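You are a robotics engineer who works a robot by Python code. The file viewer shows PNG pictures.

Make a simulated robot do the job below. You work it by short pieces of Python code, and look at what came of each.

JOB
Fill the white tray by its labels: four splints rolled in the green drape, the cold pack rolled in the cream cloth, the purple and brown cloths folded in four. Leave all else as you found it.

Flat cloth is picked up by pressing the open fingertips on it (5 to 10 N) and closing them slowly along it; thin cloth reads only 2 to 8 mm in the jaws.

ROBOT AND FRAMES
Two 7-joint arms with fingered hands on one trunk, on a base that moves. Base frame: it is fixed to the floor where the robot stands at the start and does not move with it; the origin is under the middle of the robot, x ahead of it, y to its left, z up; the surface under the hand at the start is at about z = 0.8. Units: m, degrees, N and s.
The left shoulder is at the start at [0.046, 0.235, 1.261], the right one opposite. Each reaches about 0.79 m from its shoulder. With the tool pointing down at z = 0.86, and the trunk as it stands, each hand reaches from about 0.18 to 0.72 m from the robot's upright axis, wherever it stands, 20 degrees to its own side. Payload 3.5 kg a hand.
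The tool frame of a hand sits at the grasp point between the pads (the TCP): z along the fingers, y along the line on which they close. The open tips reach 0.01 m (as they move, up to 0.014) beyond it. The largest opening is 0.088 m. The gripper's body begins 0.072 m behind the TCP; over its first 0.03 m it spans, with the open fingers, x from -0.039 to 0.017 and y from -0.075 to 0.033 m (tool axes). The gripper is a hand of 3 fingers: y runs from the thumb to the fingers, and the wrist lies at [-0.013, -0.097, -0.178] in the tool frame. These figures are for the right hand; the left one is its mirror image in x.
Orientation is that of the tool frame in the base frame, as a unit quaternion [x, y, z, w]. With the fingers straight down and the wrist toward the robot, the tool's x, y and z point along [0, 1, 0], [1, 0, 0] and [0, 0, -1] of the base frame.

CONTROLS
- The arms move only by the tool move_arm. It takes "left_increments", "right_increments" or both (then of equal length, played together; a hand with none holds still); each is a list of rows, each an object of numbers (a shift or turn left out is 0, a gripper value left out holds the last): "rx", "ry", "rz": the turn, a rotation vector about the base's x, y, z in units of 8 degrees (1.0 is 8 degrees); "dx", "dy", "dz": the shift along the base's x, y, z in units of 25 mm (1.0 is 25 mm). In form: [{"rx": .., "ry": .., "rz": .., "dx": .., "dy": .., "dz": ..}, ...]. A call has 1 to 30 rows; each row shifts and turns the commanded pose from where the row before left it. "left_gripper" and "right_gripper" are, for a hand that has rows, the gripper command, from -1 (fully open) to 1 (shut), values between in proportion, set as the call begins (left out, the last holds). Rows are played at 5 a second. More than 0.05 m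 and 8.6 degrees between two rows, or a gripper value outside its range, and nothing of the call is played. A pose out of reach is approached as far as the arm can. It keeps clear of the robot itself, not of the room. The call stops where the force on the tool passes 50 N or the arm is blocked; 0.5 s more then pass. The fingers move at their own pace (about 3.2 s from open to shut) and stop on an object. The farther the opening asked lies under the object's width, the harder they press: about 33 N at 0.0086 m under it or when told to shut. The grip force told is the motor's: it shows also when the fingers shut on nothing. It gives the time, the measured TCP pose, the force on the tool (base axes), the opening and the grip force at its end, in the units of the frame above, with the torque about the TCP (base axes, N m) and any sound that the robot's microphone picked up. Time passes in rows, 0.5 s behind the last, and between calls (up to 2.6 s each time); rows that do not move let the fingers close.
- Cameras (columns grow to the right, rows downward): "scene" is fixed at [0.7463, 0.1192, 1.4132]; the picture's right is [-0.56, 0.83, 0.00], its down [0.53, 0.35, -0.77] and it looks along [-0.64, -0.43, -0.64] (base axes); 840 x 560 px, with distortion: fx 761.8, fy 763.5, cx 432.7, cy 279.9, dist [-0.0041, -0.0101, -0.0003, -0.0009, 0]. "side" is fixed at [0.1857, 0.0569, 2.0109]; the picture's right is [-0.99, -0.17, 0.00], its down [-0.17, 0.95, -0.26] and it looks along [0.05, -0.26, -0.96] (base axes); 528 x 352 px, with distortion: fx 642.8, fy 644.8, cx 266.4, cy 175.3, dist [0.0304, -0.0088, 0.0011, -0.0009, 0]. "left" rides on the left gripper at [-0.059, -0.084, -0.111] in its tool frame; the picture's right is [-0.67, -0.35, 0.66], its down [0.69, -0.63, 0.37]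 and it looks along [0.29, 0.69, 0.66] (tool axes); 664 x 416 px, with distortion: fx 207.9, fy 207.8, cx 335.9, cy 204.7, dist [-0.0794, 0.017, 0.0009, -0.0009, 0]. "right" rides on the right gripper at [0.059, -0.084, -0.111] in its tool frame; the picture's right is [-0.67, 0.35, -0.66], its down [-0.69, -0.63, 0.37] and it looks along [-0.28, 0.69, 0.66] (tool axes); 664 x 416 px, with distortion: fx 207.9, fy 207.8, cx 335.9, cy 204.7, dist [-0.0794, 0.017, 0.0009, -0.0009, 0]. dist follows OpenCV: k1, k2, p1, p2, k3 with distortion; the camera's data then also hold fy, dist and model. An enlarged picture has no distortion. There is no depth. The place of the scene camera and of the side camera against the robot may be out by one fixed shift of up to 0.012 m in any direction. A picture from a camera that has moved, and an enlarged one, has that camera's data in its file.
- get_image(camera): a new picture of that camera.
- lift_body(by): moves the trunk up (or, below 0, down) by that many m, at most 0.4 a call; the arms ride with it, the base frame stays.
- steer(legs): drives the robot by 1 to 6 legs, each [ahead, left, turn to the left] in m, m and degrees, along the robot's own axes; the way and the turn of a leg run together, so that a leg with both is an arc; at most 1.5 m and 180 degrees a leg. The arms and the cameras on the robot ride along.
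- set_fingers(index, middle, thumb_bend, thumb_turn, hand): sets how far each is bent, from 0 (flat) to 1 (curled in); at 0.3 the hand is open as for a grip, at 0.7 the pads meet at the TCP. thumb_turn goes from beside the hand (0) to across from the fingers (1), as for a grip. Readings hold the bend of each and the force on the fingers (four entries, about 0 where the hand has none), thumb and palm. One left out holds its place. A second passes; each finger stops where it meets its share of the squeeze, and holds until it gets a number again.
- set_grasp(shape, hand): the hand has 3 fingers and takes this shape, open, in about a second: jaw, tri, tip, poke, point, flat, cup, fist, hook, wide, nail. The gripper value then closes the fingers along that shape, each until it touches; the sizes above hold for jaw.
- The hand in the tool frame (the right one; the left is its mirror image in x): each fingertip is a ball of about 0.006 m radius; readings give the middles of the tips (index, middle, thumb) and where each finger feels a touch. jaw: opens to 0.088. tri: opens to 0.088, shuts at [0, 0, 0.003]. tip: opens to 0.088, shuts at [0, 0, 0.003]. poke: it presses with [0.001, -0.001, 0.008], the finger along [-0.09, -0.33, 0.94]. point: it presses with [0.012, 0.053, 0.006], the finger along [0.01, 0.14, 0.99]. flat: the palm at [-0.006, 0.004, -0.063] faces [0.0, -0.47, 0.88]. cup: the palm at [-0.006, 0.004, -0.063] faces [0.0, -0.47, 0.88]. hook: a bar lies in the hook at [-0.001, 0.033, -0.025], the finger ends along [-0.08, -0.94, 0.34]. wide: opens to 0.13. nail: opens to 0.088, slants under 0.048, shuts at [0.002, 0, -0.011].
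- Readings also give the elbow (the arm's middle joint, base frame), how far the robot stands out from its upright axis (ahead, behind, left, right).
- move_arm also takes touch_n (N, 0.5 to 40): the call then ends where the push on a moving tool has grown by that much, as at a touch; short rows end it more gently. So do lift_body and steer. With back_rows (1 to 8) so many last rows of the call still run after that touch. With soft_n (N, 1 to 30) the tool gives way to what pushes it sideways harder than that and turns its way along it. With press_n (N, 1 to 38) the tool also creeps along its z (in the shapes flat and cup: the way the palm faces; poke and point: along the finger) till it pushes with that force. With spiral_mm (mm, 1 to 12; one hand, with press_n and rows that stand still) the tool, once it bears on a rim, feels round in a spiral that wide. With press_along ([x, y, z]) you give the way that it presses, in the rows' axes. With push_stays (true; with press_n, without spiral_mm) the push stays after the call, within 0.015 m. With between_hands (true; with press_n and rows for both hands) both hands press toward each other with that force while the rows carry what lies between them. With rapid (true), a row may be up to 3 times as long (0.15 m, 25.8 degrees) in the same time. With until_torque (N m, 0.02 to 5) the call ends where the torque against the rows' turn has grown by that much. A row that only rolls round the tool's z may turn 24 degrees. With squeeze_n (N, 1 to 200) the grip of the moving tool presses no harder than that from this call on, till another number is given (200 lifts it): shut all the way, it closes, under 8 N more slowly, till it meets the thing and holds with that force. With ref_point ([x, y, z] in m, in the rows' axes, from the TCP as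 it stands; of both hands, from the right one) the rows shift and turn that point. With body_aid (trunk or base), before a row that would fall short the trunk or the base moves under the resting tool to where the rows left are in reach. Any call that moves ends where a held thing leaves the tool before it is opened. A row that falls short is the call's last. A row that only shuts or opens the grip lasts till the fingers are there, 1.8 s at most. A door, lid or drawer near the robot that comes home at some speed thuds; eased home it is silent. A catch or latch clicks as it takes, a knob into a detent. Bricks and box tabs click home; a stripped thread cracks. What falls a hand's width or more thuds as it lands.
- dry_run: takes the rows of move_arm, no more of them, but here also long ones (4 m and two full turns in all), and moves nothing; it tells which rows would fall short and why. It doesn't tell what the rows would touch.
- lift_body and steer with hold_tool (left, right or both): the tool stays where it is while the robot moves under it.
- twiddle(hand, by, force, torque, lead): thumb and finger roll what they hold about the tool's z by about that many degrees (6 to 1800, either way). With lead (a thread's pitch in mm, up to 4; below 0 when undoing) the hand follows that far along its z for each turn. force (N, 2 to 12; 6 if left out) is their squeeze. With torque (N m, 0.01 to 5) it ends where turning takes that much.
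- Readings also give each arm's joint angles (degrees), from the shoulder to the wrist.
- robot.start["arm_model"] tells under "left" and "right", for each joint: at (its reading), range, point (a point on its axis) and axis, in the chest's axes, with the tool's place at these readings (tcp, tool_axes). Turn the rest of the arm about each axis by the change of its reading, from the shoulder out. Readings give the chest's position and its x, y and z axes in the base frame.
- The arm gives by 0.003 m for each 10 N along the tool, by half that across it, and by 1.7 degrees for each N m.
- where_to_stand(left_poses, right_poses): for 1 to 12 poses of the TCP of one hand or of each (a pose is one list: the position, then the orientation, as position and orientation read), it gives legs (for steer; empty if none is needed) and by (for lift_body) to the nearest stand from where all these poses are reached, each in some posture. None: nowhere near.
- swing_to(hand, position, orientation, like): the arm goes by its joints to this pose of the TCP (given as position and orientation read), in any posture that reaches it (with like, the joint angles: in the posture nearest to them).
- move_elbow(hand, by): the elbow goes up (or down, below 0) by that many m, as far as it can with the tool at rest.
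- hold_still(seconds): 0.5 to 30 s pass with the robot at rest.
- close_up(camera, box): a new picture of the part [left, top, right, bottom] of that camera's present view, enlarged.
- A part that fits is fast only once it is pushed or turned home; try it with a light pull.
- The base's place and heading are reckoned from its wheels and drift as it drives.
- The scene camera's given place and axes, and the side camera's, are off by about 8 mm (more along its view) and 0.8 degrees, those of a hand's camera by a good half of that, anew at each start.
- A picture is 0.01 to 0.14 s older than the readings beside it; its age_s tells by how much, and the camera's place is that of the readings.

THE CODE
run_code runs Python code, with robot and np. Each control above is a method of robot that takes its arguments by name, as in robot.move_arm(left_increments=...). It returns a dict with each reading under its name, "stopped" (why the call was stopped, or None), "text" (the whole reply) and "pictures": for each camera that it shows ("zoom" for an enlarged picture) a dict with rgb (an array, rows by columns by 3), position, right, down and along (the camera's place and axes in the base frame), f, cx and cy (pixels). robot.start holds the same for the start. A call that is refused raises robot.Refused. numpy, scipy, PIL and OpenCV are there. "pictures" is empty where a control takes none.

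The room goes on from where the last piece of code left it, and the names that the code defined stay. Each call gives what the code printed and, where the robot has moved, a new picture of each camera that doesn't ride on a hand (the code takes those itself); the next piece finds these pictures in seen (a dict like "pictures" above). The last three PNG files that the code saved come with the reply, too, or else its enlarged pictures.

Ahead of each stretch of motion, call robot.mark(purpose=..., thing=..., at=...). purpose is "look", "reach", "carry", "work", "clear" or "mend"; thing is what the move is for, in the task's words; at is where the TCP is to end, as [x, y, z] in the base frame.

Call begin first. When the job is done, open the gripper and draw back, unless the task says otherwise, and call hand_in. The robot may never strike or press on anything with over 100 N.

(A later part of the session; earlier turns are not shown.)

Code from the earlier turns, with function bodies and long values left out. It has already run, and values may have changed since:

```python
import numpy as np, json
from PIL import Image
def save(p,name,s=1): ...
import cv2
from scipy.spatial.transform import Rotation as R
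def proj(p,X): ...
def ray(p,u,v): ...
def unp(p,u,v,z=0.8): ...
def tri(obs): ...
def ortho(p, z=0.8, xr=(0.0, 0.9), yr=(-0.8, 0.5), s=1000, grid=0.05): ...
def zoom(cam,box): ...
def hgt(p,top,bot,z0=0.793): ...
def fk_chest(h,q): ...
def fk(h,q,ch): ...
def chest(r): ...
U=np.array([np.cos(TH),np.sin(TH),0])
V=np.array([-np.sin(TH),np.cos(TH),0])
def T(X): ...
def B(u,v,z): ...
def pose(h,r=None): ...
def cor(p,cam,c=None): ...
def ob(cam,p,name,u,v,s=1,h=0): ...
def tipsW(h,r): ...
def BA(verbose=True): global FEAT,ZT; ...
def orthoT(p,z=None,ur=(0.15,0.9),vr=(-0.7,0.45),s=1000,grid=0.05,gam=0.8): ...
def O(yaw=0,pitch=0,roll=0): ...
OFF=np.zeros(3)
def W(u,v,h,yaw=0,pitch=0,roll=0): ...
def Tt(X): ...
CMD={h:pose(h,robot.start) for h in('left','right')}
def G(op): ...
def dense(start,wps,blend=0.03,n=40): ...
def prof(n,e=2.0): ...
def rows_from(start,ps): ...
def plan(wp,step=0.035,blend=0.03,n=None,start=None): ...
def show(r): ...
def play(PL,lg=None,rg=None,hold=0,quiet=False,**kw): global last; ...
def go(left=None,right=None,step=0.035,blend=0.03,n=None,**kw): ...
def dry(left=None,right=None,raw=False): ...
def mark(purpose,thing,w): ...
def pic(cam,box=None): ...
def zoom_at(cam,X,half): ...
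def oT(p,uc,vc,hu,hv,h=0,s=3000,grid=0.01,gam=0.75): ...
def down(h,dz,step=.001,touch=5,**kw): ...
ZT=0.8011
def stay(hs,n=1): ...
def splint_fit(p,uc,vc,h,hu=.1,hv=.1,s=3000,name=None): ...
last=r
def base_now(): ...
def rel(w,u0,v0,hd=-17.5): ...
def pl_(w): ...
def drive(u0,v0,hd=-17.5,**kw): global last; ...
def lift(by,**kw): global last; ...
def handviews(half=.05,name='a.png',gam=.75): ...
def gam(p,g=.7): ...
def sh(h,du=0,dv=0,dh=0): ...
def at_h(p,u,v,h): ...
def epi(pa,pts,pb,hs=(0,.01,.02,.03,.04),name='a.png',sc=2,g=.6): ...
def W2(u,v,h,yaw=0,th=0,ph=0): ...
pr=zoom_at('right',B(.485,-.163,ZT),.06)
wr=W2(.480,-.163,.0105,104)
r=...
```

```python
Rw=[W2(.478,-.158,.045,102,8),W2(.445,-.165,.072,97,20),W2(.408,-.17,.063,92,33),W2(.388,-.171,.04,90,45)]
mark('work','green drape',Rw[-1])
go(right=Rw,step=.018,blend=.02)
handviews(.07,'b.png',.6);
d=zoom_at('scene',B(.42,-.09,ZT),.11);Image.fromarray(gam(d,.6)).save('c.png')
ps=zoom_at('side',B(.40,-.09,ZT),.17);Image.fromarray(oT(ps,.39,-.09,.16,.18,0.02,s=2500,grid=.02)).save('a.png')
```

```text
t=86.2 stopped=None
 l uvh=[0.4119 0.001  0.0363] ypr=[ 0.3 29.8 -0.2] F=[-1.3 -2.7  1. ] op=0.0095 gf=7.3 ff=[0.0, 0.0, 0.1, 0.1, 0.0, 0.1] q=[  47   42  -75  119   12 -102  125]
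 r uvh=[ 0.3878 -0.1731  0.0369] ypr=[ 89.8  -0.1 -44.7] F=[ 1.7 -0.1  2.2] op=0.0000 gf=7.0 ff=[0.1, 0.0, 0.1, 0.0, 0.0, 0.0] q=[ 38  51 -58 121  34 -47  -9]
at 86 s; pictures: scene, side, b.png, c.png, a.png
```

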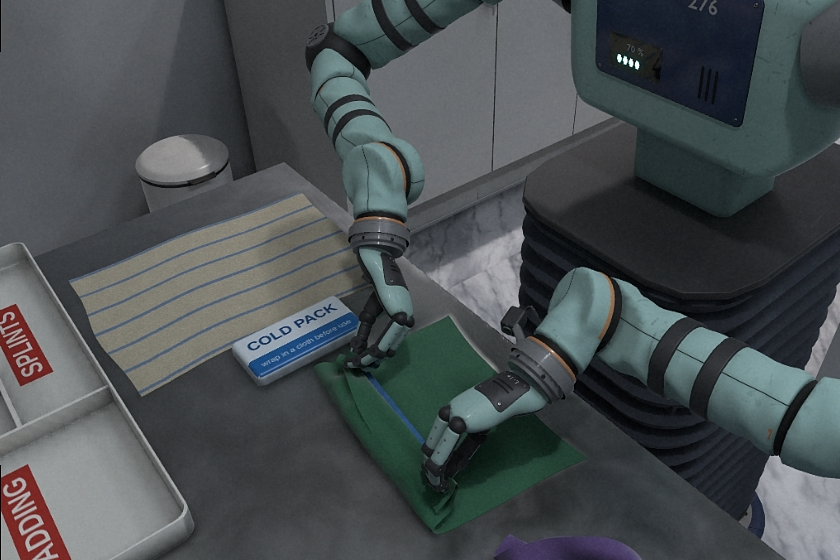

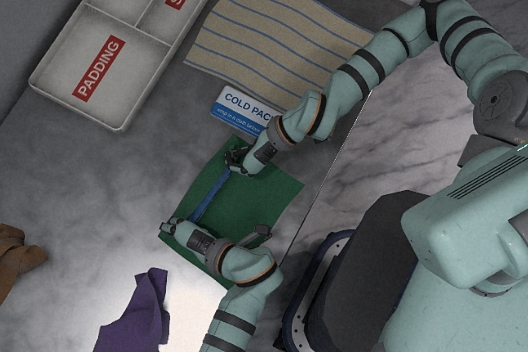

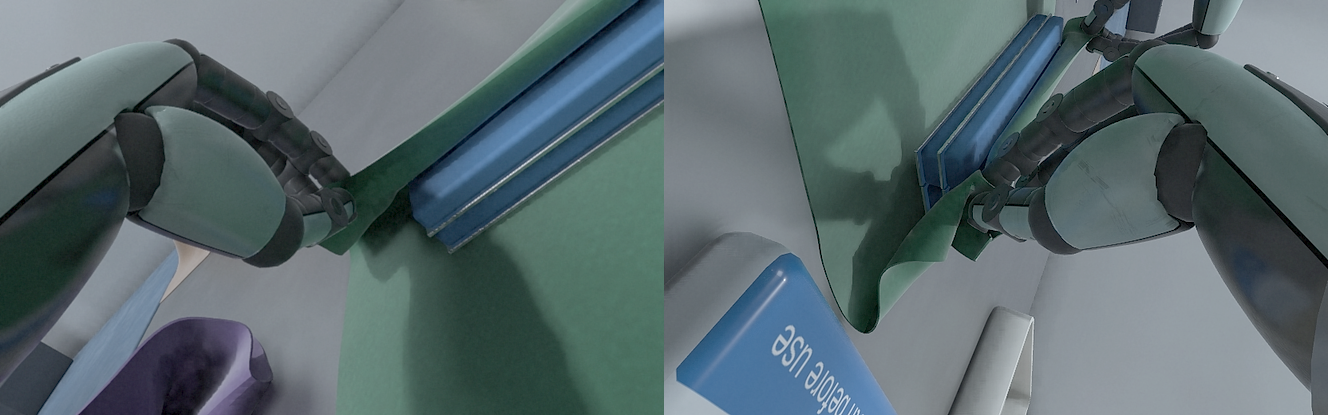

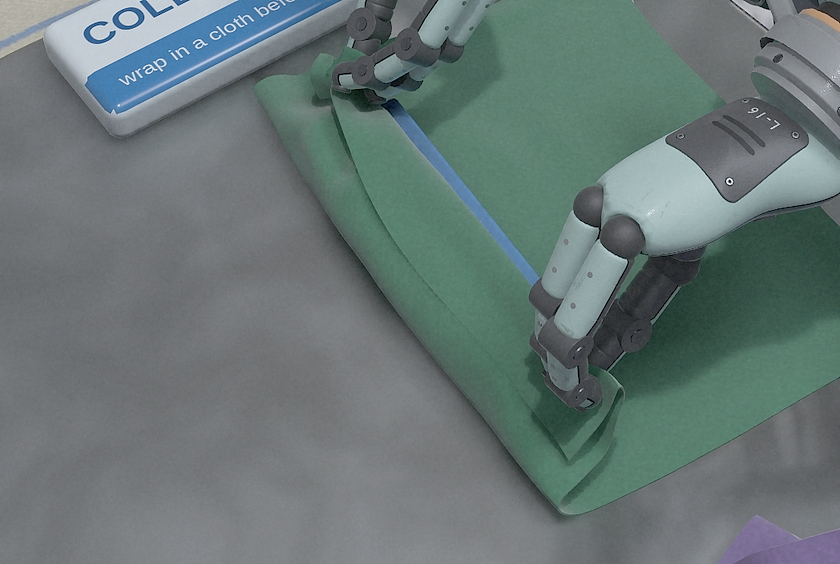

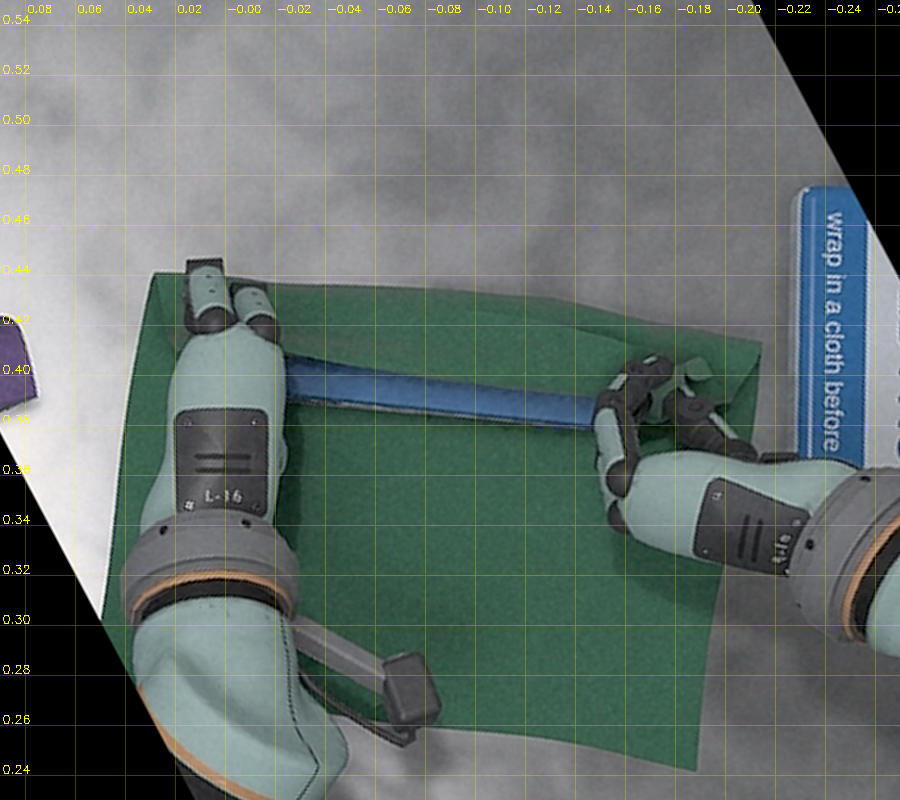

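```python
wl=W(.381,.002,.024,0,30);wr=W2(.363,-.171,.024,90,45)
mark('work','green drape',wr)
go(left=[W(.395,.002,.034,0,30),wl],right=[W2(.374,-.171,.034,90,45),wr],step=.009,blend=.01)
def look(uc,vc,half=.11,hv=.07):
    global d,ps
    handviews(hv,'b.png',.6)
    d=zoom_at('scene',B(uc,vc,ZT),half);Image.fromarray(gam(d,.6)).save('c.png')
    ps=zoom_at('side',B(uc,vc,ZT),.17);Image.fromarray(oT(ps,uc,vc,.16,.18,0.02,s=2500,grid=.02)).save('a.png')
look(.40,-.09,.09)
```

```text
t=88.0 stopped=None
 l uvh=[0.3812 0.0021 0.023 ] ypr=[ 0.3 29.8 -0.2] F=[0.2 0.1 2.6] op=0.0095 gf=6.6 ff=[0.0, 0.1, 0.0, 0.0, 0.1, 0.0] q=[  43   41  -76  121    8 -105  126]
 r uvh=[ 0.3629 -0.1709  0.0239] ypr=[ 89.8  -0.2 -44.7] F=[ 1.5 -0.1  2.7] op=0.0000 gf=5.3 ff=[0.1, 0.0, 0.0, 0.0, 0.0, 0.0] q=[ 34  50 -58 124  29 -49  -8]
at 88 s; pictures: scene, side, b.png, c.png, a.png
```

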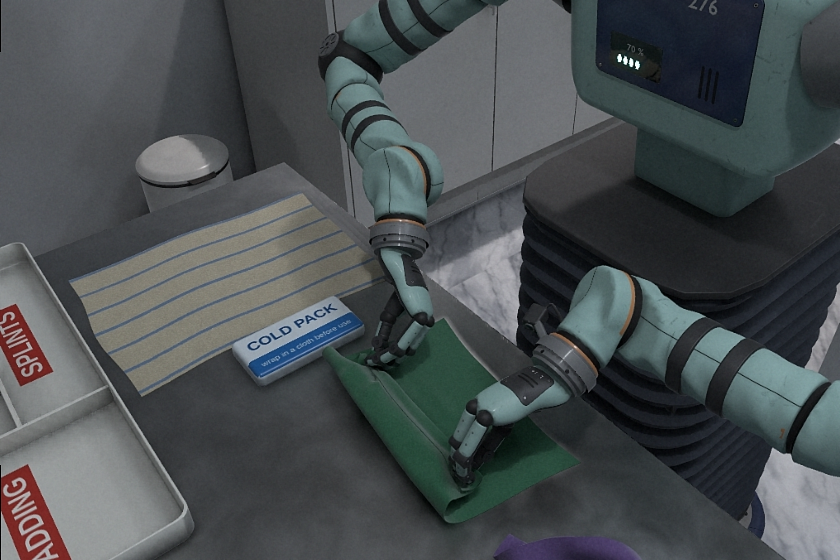

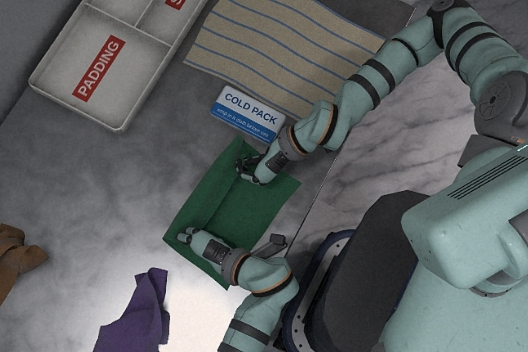

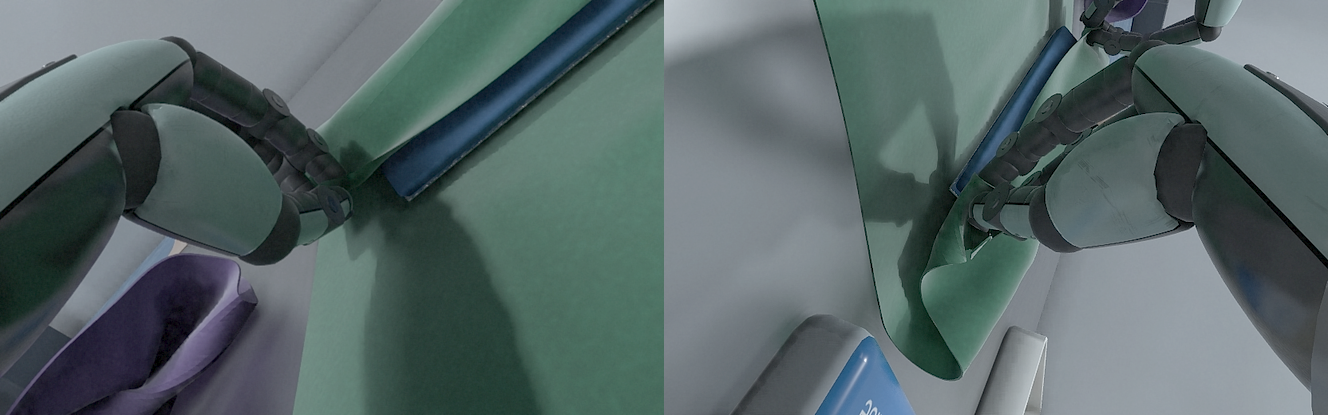

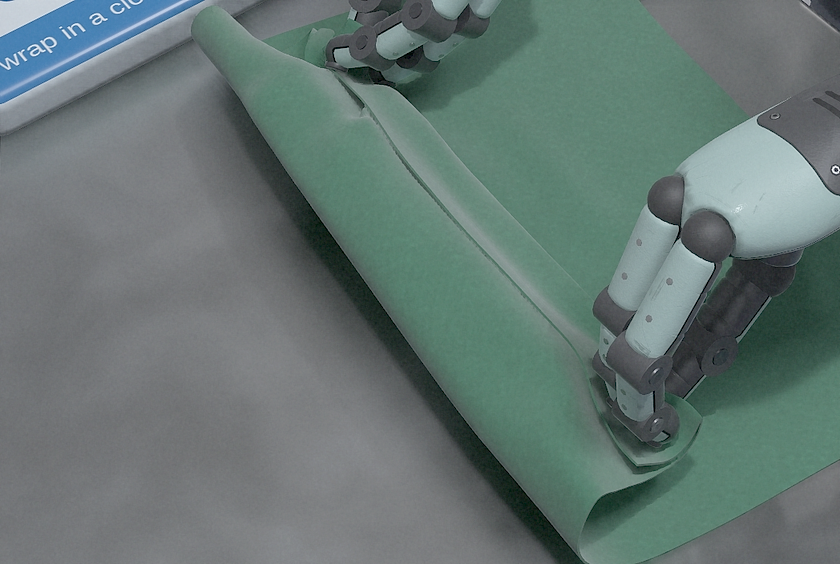

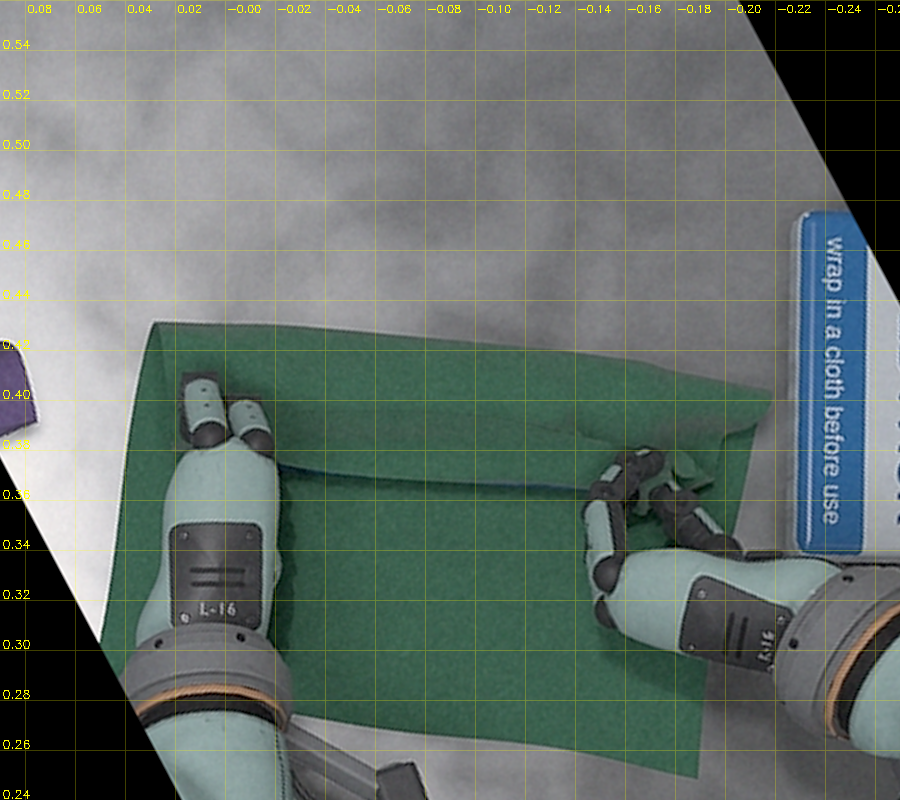

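```python
print(last['text'][:900])
a=zoom_at('left',B(.375,-.07,ZT+.015),.07);b=zoom_at('right',B(.385,-.16,ZT+.015),.035)
Image.fromarray(np.hstack([gam(a,.5),gam(b,.5)])).save('a.png')
e=zoom_at('scene',B(.40,.0,ZT+.015),.04);f=zoom_at('scene',B(.39,-.16,ZT+.02),.045);Image.fromarray(np.hstack([gam(e,.45),gam(f,.45)])).save('b.png')
Image.fromarray(np.hstack([gam(pic('left'),.6),gam(pic('right'),.6)])).save('c.png')
```

```text
time_s: 88.0
left_position: [0.3642, -0.1126, 0.8241]
left_orientation: [0.778, 0.573, 0.151, 0.208]
left_contact_force: [0.2, 0.0, 2.6]
left_moment: [0.21, 0.27, -0.16]
left_opening: 0.0095
left_grasp_force: 6.6
left_shape: jaw
left_bend: [0.7, 0.7, 0.66, 1.0]
left_finger forces: [0.0, 0.1, 0.0, 0.0, 0.1, 0.0]
left_fingertips: [[-0.0045, 0.0076, 0.0013], [0.0092, 0.0072, 0.0016], [-0.0011, -0.0038, -0.0002]]
left_joint angles: [42.6, 40.9, -76.5, 121.3, 8.3, -104.8, 125.7]
left_elbow: [0.258, 0.231, 0.971]
right_position: [0.2947, -0.2721, 0.825]
right_orientation: [0.142, 0.914, -0.06, 0.376]
right_contact_force: [1.4, -0.5, 2.7]
right_moment: [-0.06, 0.21, 0.32]
right_opening: 0.0
right_grasp_force: 5.3
right_shape: jaw
right_bend: [0.68, 0.71, 0.7, 1.0]
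right_finger forces: [0.1, 0.0, 0.0, 0.0, 0.0, 0.0]
right_fingertips: [[0.0047, 0.0084, 0.0027], [-0.0104, 0.001, 0.0039], [0.0009,
at 88 s; pictures: a.png, b.png, c.png
```

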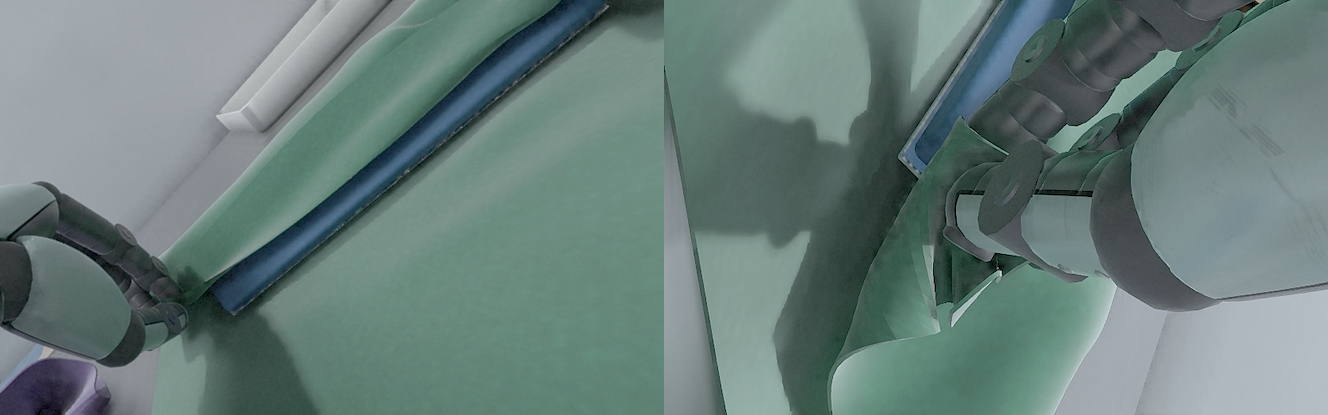

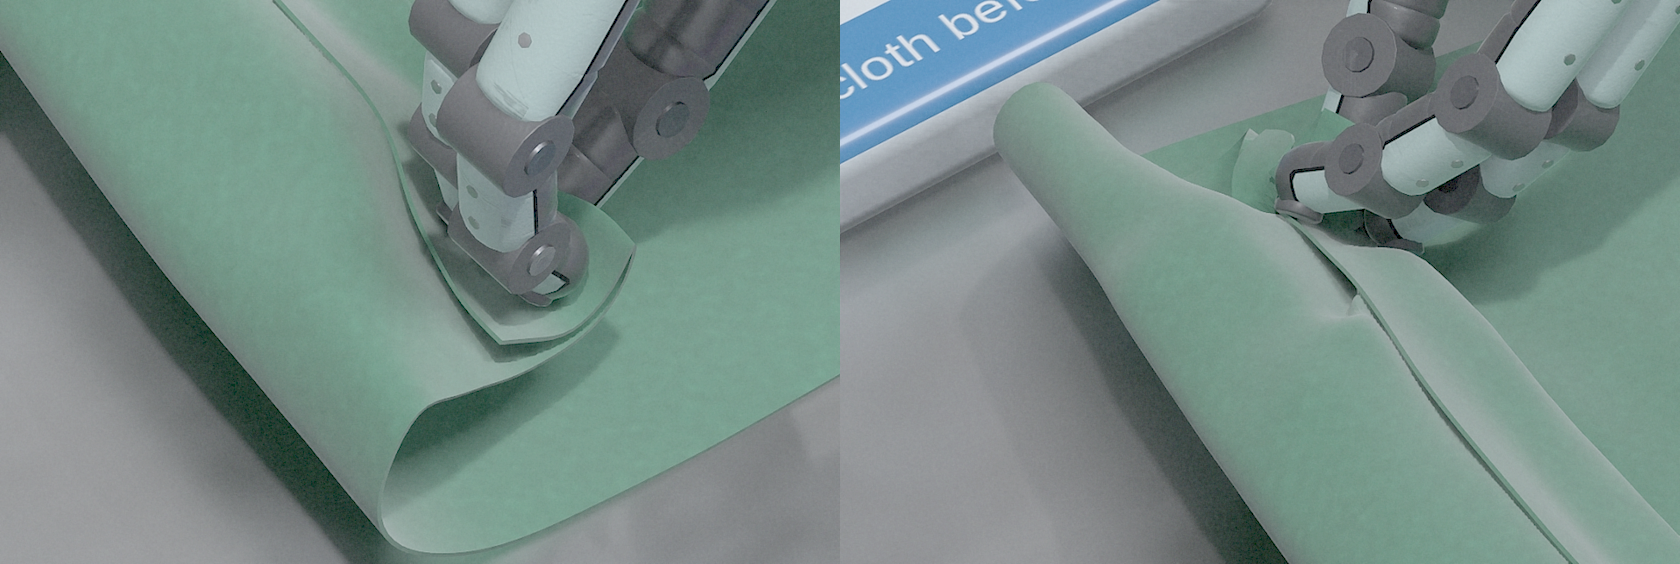

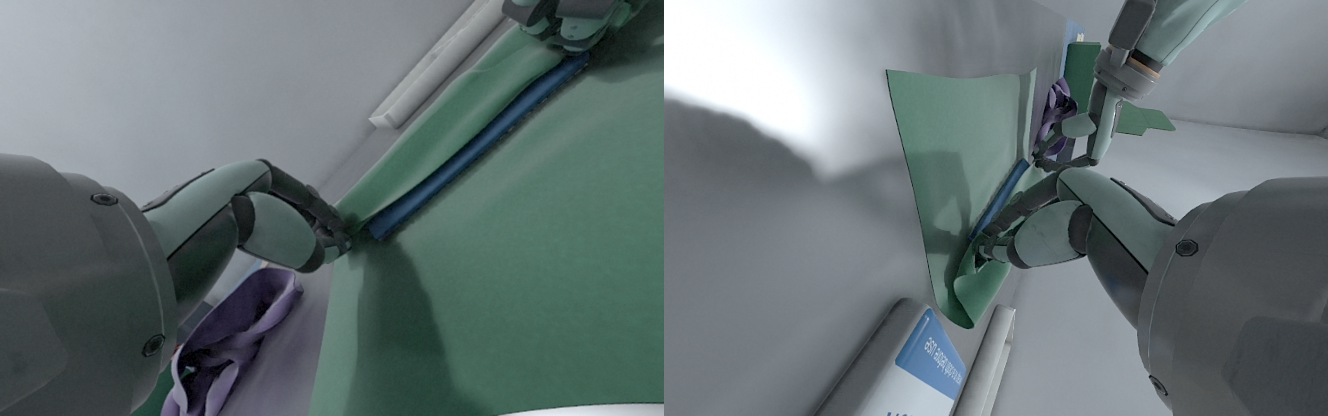

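```python
mark('clear','green drape',W(.33,.002,.07,0,20))
go(left=W(.367,.002,.022,0,30),right=W2(.360,-.171,.026,90,45),n=4,lg=G(.03),rg=G(.03),quiet=True)
go(left=[W(.35,.002,.028,0,30),W(.335,.004,.07,0,20)],right=[W2(.35,-.173,.04,90,42),W2(.34,-.185,.08,80,30)],step=.015)
look(.39,-.09,.10)
```

```text
t=91.3 stopped=None
 l uvh=[0.3348 0.0044 0.0702] ypr=[-0.2 20.4  0.2] F=[-1.3 -2.3 -0.6] op=0.0289 gf=0.0 ff=[0.0, 0.0, 0.0, 0.0, 0.1, 0.0] q=[  38   40  -65  136   28 -121  120]
 r uvh=[ 0.3394 -0.1849  0.0804] ypr=[ 81.2   5.4 -29.6] F=[ 1.9 -0.3 -0.2] op=0.0297 gf=0.1 ff=[0.0, 0.1, 0.0, 0.0, 0.0, 0.0] q=[ 39  57 -53 134  50 -58   9]
at 91 s; pictures: scene, side, b.png, c.png, a.png
```

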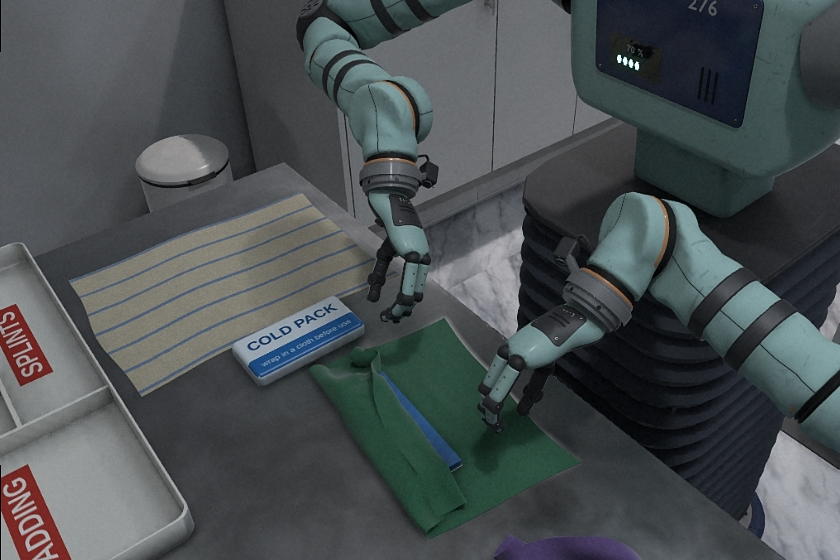

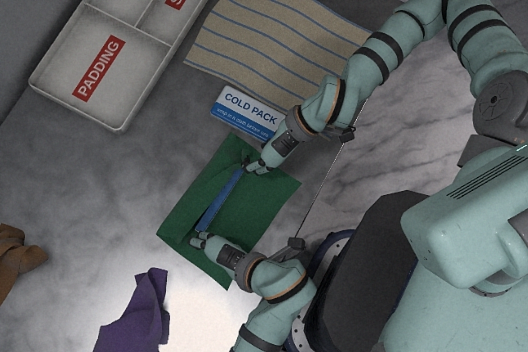

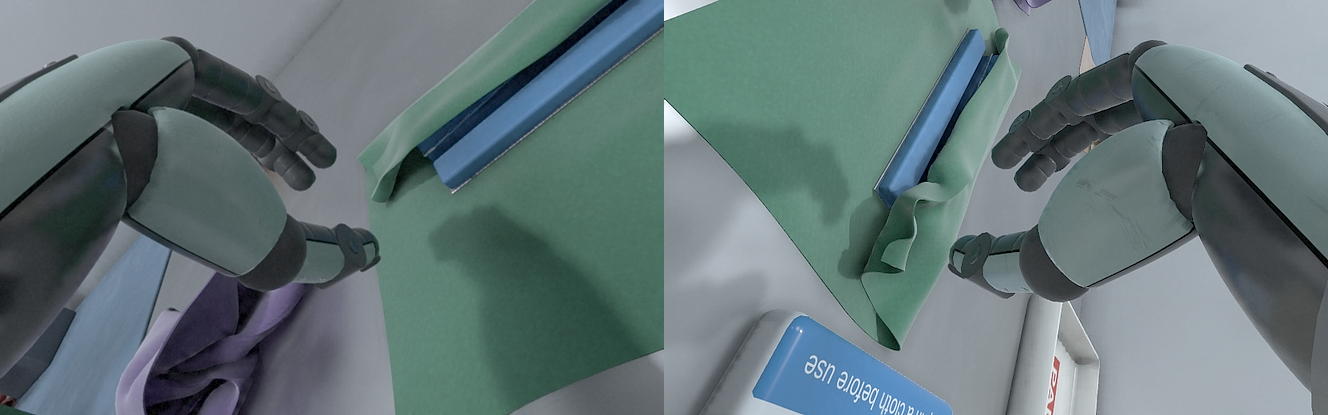

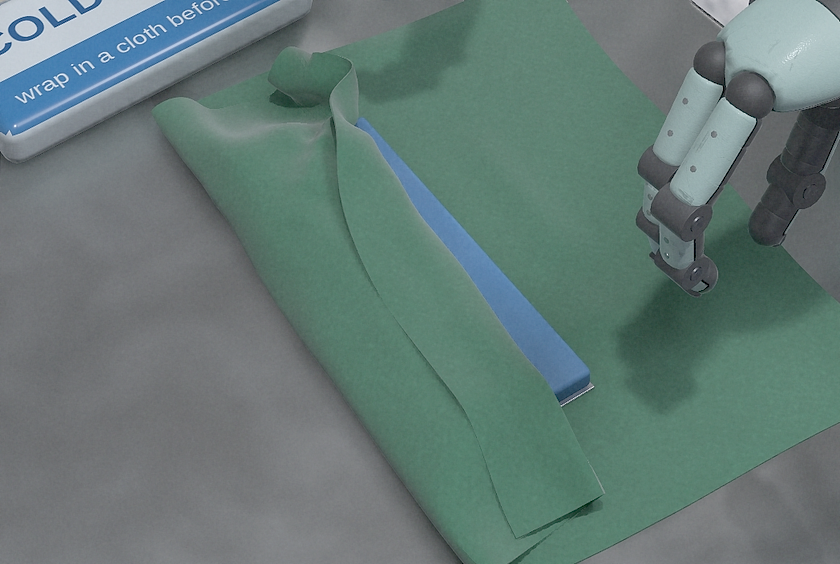

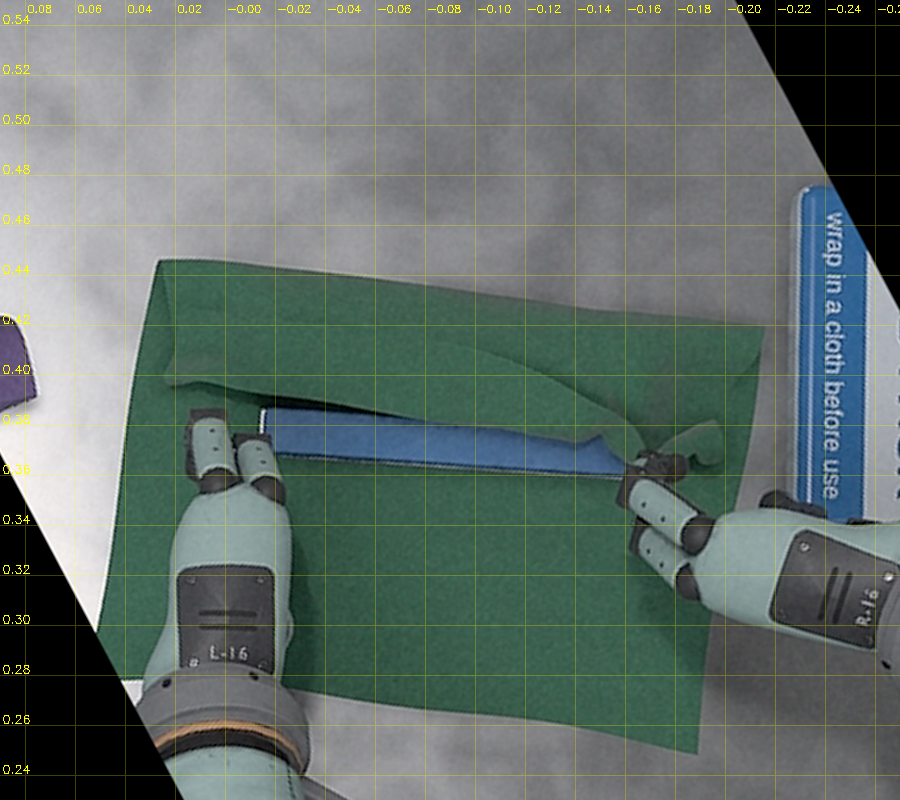

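```python
a=zoom_at('left',B(.395,-.02,ZT+.015),.045);b=zoom_at('right',B(.385,-.14,ZT+.02),.05)
Image.fromarray(np.hstack([gam(a,.45),gam(b,.45)])).resize((1992,622),Image.LANCZOS).save('a.png')
e=zoom_at('scene',B(.41,-.01,ZT+.015),.045);f=zoom_at('scene',B(.39,-.14,ZT+.02),.045);Image.fromarray(np.hstack([gam(e,.5),gam(f,.5)])).save('b.png')
ps2=zoom_at('side',B(.40,-.09,ZT),.125)
epi(d,[(515,537),(485,470),(463,405),(410,340),(375,280),(348,215),(335,150),(333,110),(603,492),(520,345),(440,240),(385,160)],ps2,hs=(0,.01,.02,.03,.04),name='c.png',sc=2.5,g=.5)
```

```text
0 [[0.429, 0.012], [0.433, 0.018], [0.437, 0.023], [0.441, 0.028], [0.445, 0.033]]
1 [[0.421, -0.013], [0.425, -0.008], [0.429, -0.002], [0.433, 0.003], [0.437, 0.009]]
2 [[0.41, -0.039], [0.415, -0.033], [0.419, -0.026], [0.423, -0.02], [0.428, -0.014]]
3 [[0.408, -0.072], [0.412, -0.065], [0.417, -0.059], [0.421, -0.052], [0.425, -0.046]]
4 [[0.402, -0.101], [0.406, -0.094], [0.411, -0.087], [0.415, -0.08], [0.42, -0.073]]
5 [[0.392, -0.133], [0.396, -0.125], [0.401, -0.117], [0.405, -0.11], [0.41, -0.102]]
6 [[0.377, -0.162], [0.382, -0.154], [0.386, -0.146], [0.391, -0.138], [0.396, -0.13]]
7 [[0.365, -0.18], [0.37, -0.172], [0.375, -0.163], [0.38, -0.155], [0.385, -0.147]]
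8 [[0.396, 0.018], [0.401, 0.023], [0.405, 0.028], [0.41, 0.033], [0.414, 0.038]]
9 [[0.38, -0.046], [0.385, -0.04], [0.389, -0.034], [0.394, -0.027], [0.399, -0.021]]
10 [[0.373, -0.101], [0.378, -0.094], [0.382, -0.087], [0.387, -0.08], [0.392, -0.073]]
11 [[0.365, -0.146], [0.37, -0.138], [0.375, -0.13], [0.38, -0.123], [0.385, -0.115]]
at 91 s; pictures: a.png, b.png, c.png
```

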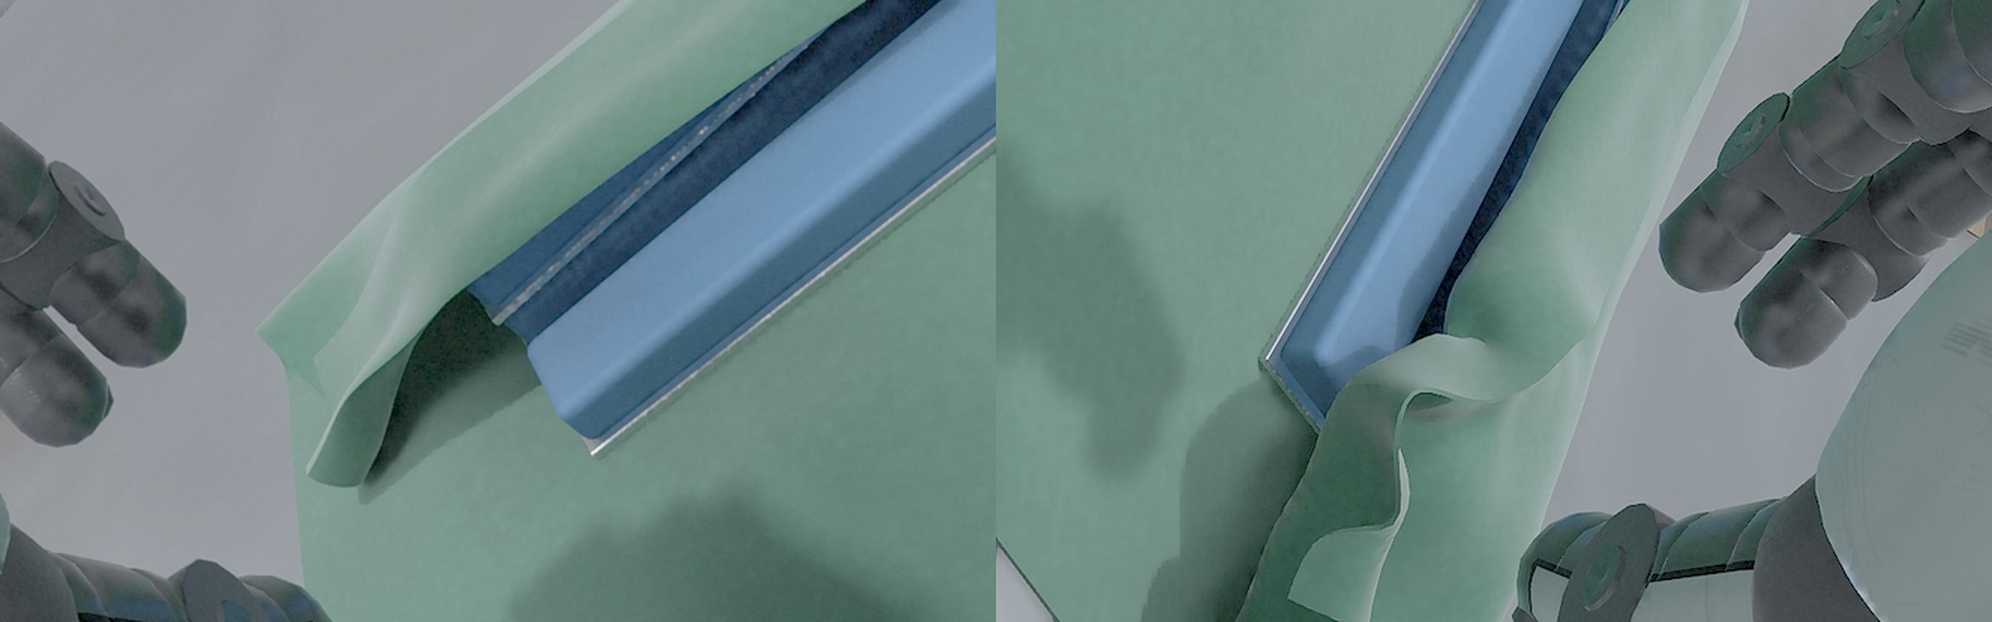

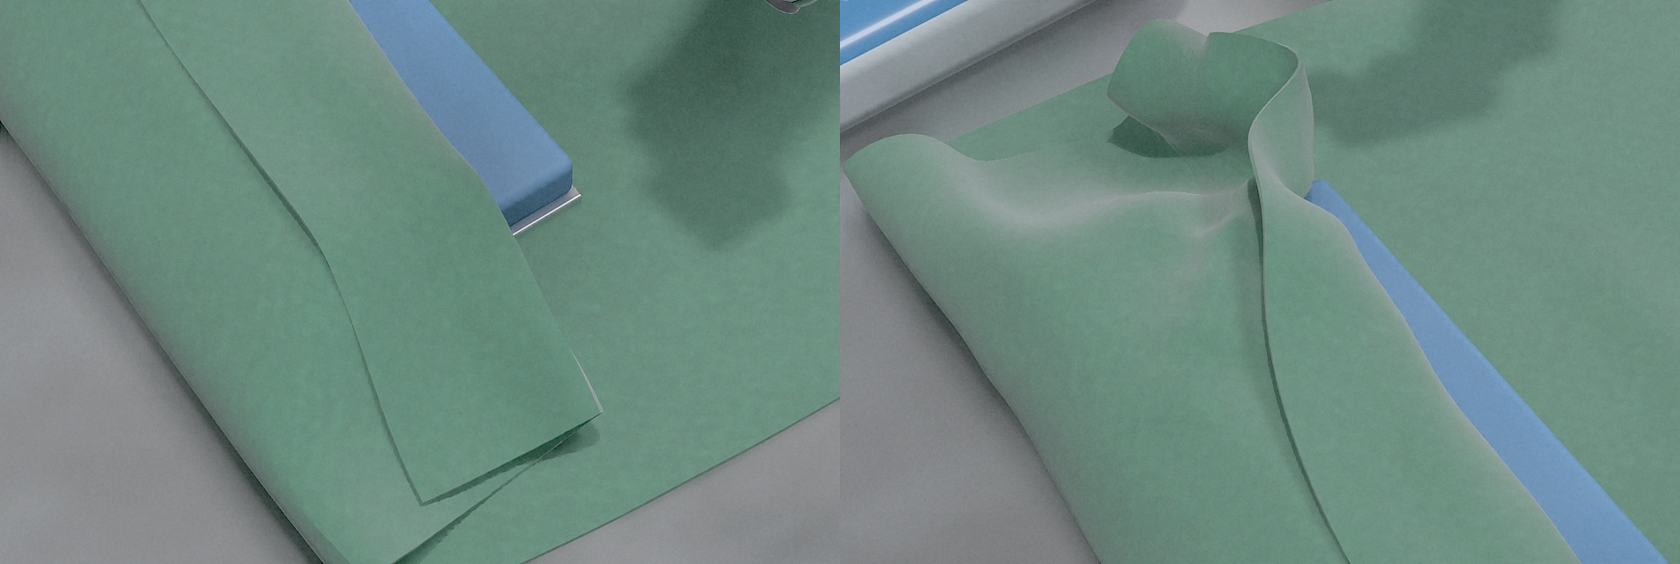

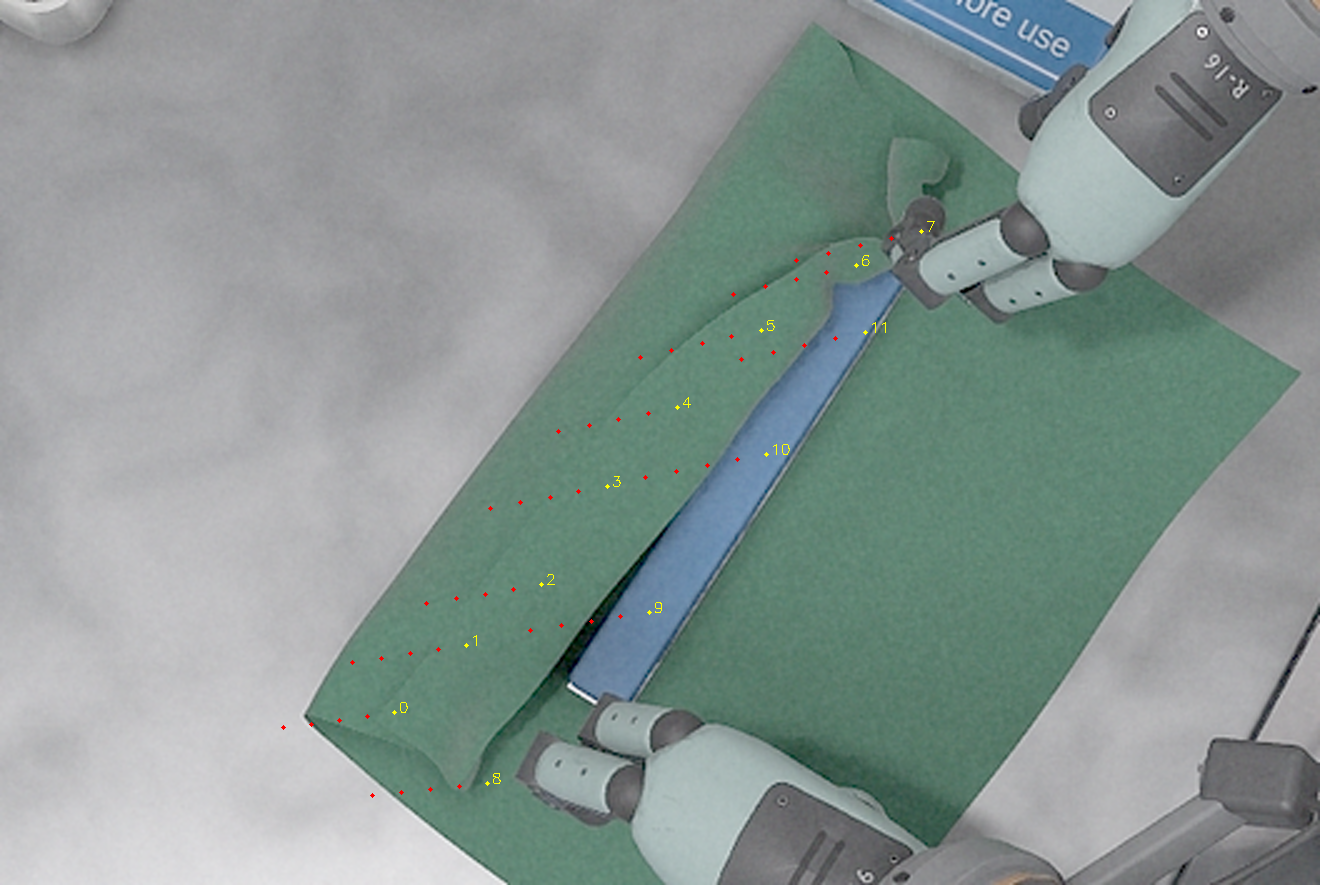

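```python
mark('mend','green drape',W(.389,-.055,.022,-5))
go(left=[W(.40,-.055,.06,-5,0),W(.401,-.055,.021,-5,0)],lg=G(.05),step=.02)
e=zoom_at('scene',B(.415,-.055,ZT+.02),.04);a=zoom_at('left',B(.415,-.055,ZT+.02),.04)
Image.fromarray(np.hstack([gam(e,.5),np.pad(gam(a,.5),((0,149),(0,0),(0,0)))])).save('a.png');print(last['left_fingertips'])
```

```text
t=93.5 stopped=None
 l uvh=[ 0.401  -0.0554  0.0205] ypr=[-4.8 -0.3  0. ] F=[-0.3 -1.7  1.6] op=0.0497 gf=0.0 ff=[0.0, 0.0, 0.1, 0.0, 0.1, 0.0] q=[  50   30  -59  109   50 -105  104]
 r uvh=[ 0.3395 -0.1851  0.0802] ypr=[ 81.3   5.4 -29.7] F=[ 1.8 -0.2 -0.1] op=0.0297 gf=0.1 ff=[0.0, 0.0, 0.0, 0.0, 0.0, 0.0] q=[ 39  57 -53 134  50 -58   9]
[[-0.0055, 0.0317, 0.0034], [0.0088, 0.0319, 0.0028], [0.0002, -0.0319, 0.0029]]
at 94 s; pictures: scene, side, a.png
```

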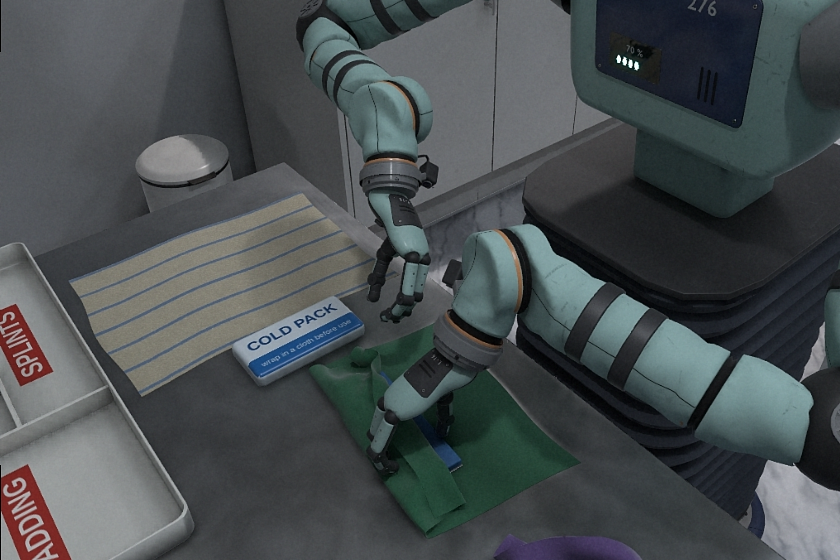

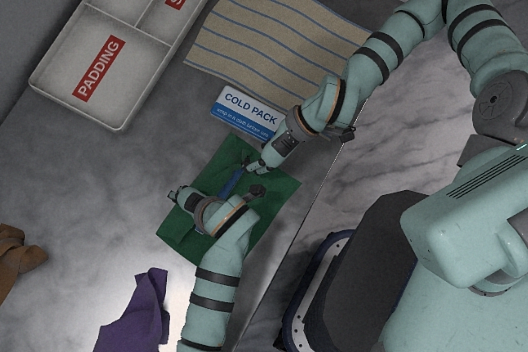

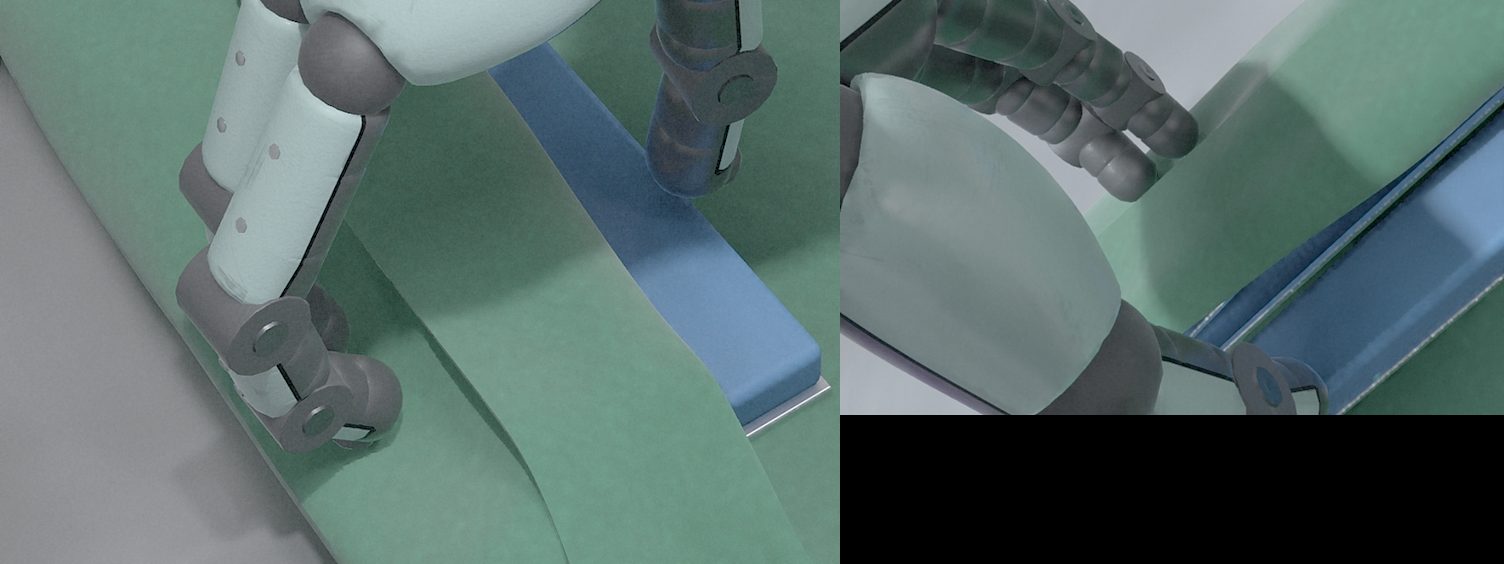

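```python
go(left=W(.387,-.054,.0205,-5,0),step=.005)
def two(X,half=.04,cam='left',name='a.png',g=.5):
    e=zoom_at('scene',X,half);a=zoom_at(cam,X,half)
    Image.fromarray(np.hstack([gam(e,g),cv2.resize(gam(a,g),(902,564),interpolation=cv2.INTER_CUBIC)])).save(name);return e,a
two(B(.405,-.055,ZT+.02));
```

```text
t=94.7 stopped=None
 l uvh=[ 0.3867 -0.0537  0.0203] ypr=[-4.8 -0.3  0. ] F=[-0.8 -1.   3. ] op=0.0497 gf=0.1 ff=[0.0, 0.0, 0.0, 0.0, 0.1, 0.1] q=[  48   30  -60  112   50 -107  106]
 r uvh=[ 0.3395 -0.1851  0.0802] ypr=[ 81.3   5.4 -29.7] F=[ 1.6 -0.2 -0.2] op=0.0297 gf=0.0 ff=[0.1, 0.0, 0.0, 0.1, 0.0, 0.0] q=[ 39  57 -53 134  50 -58   9]
at 95 s; pictures: scene, side, a.png
```

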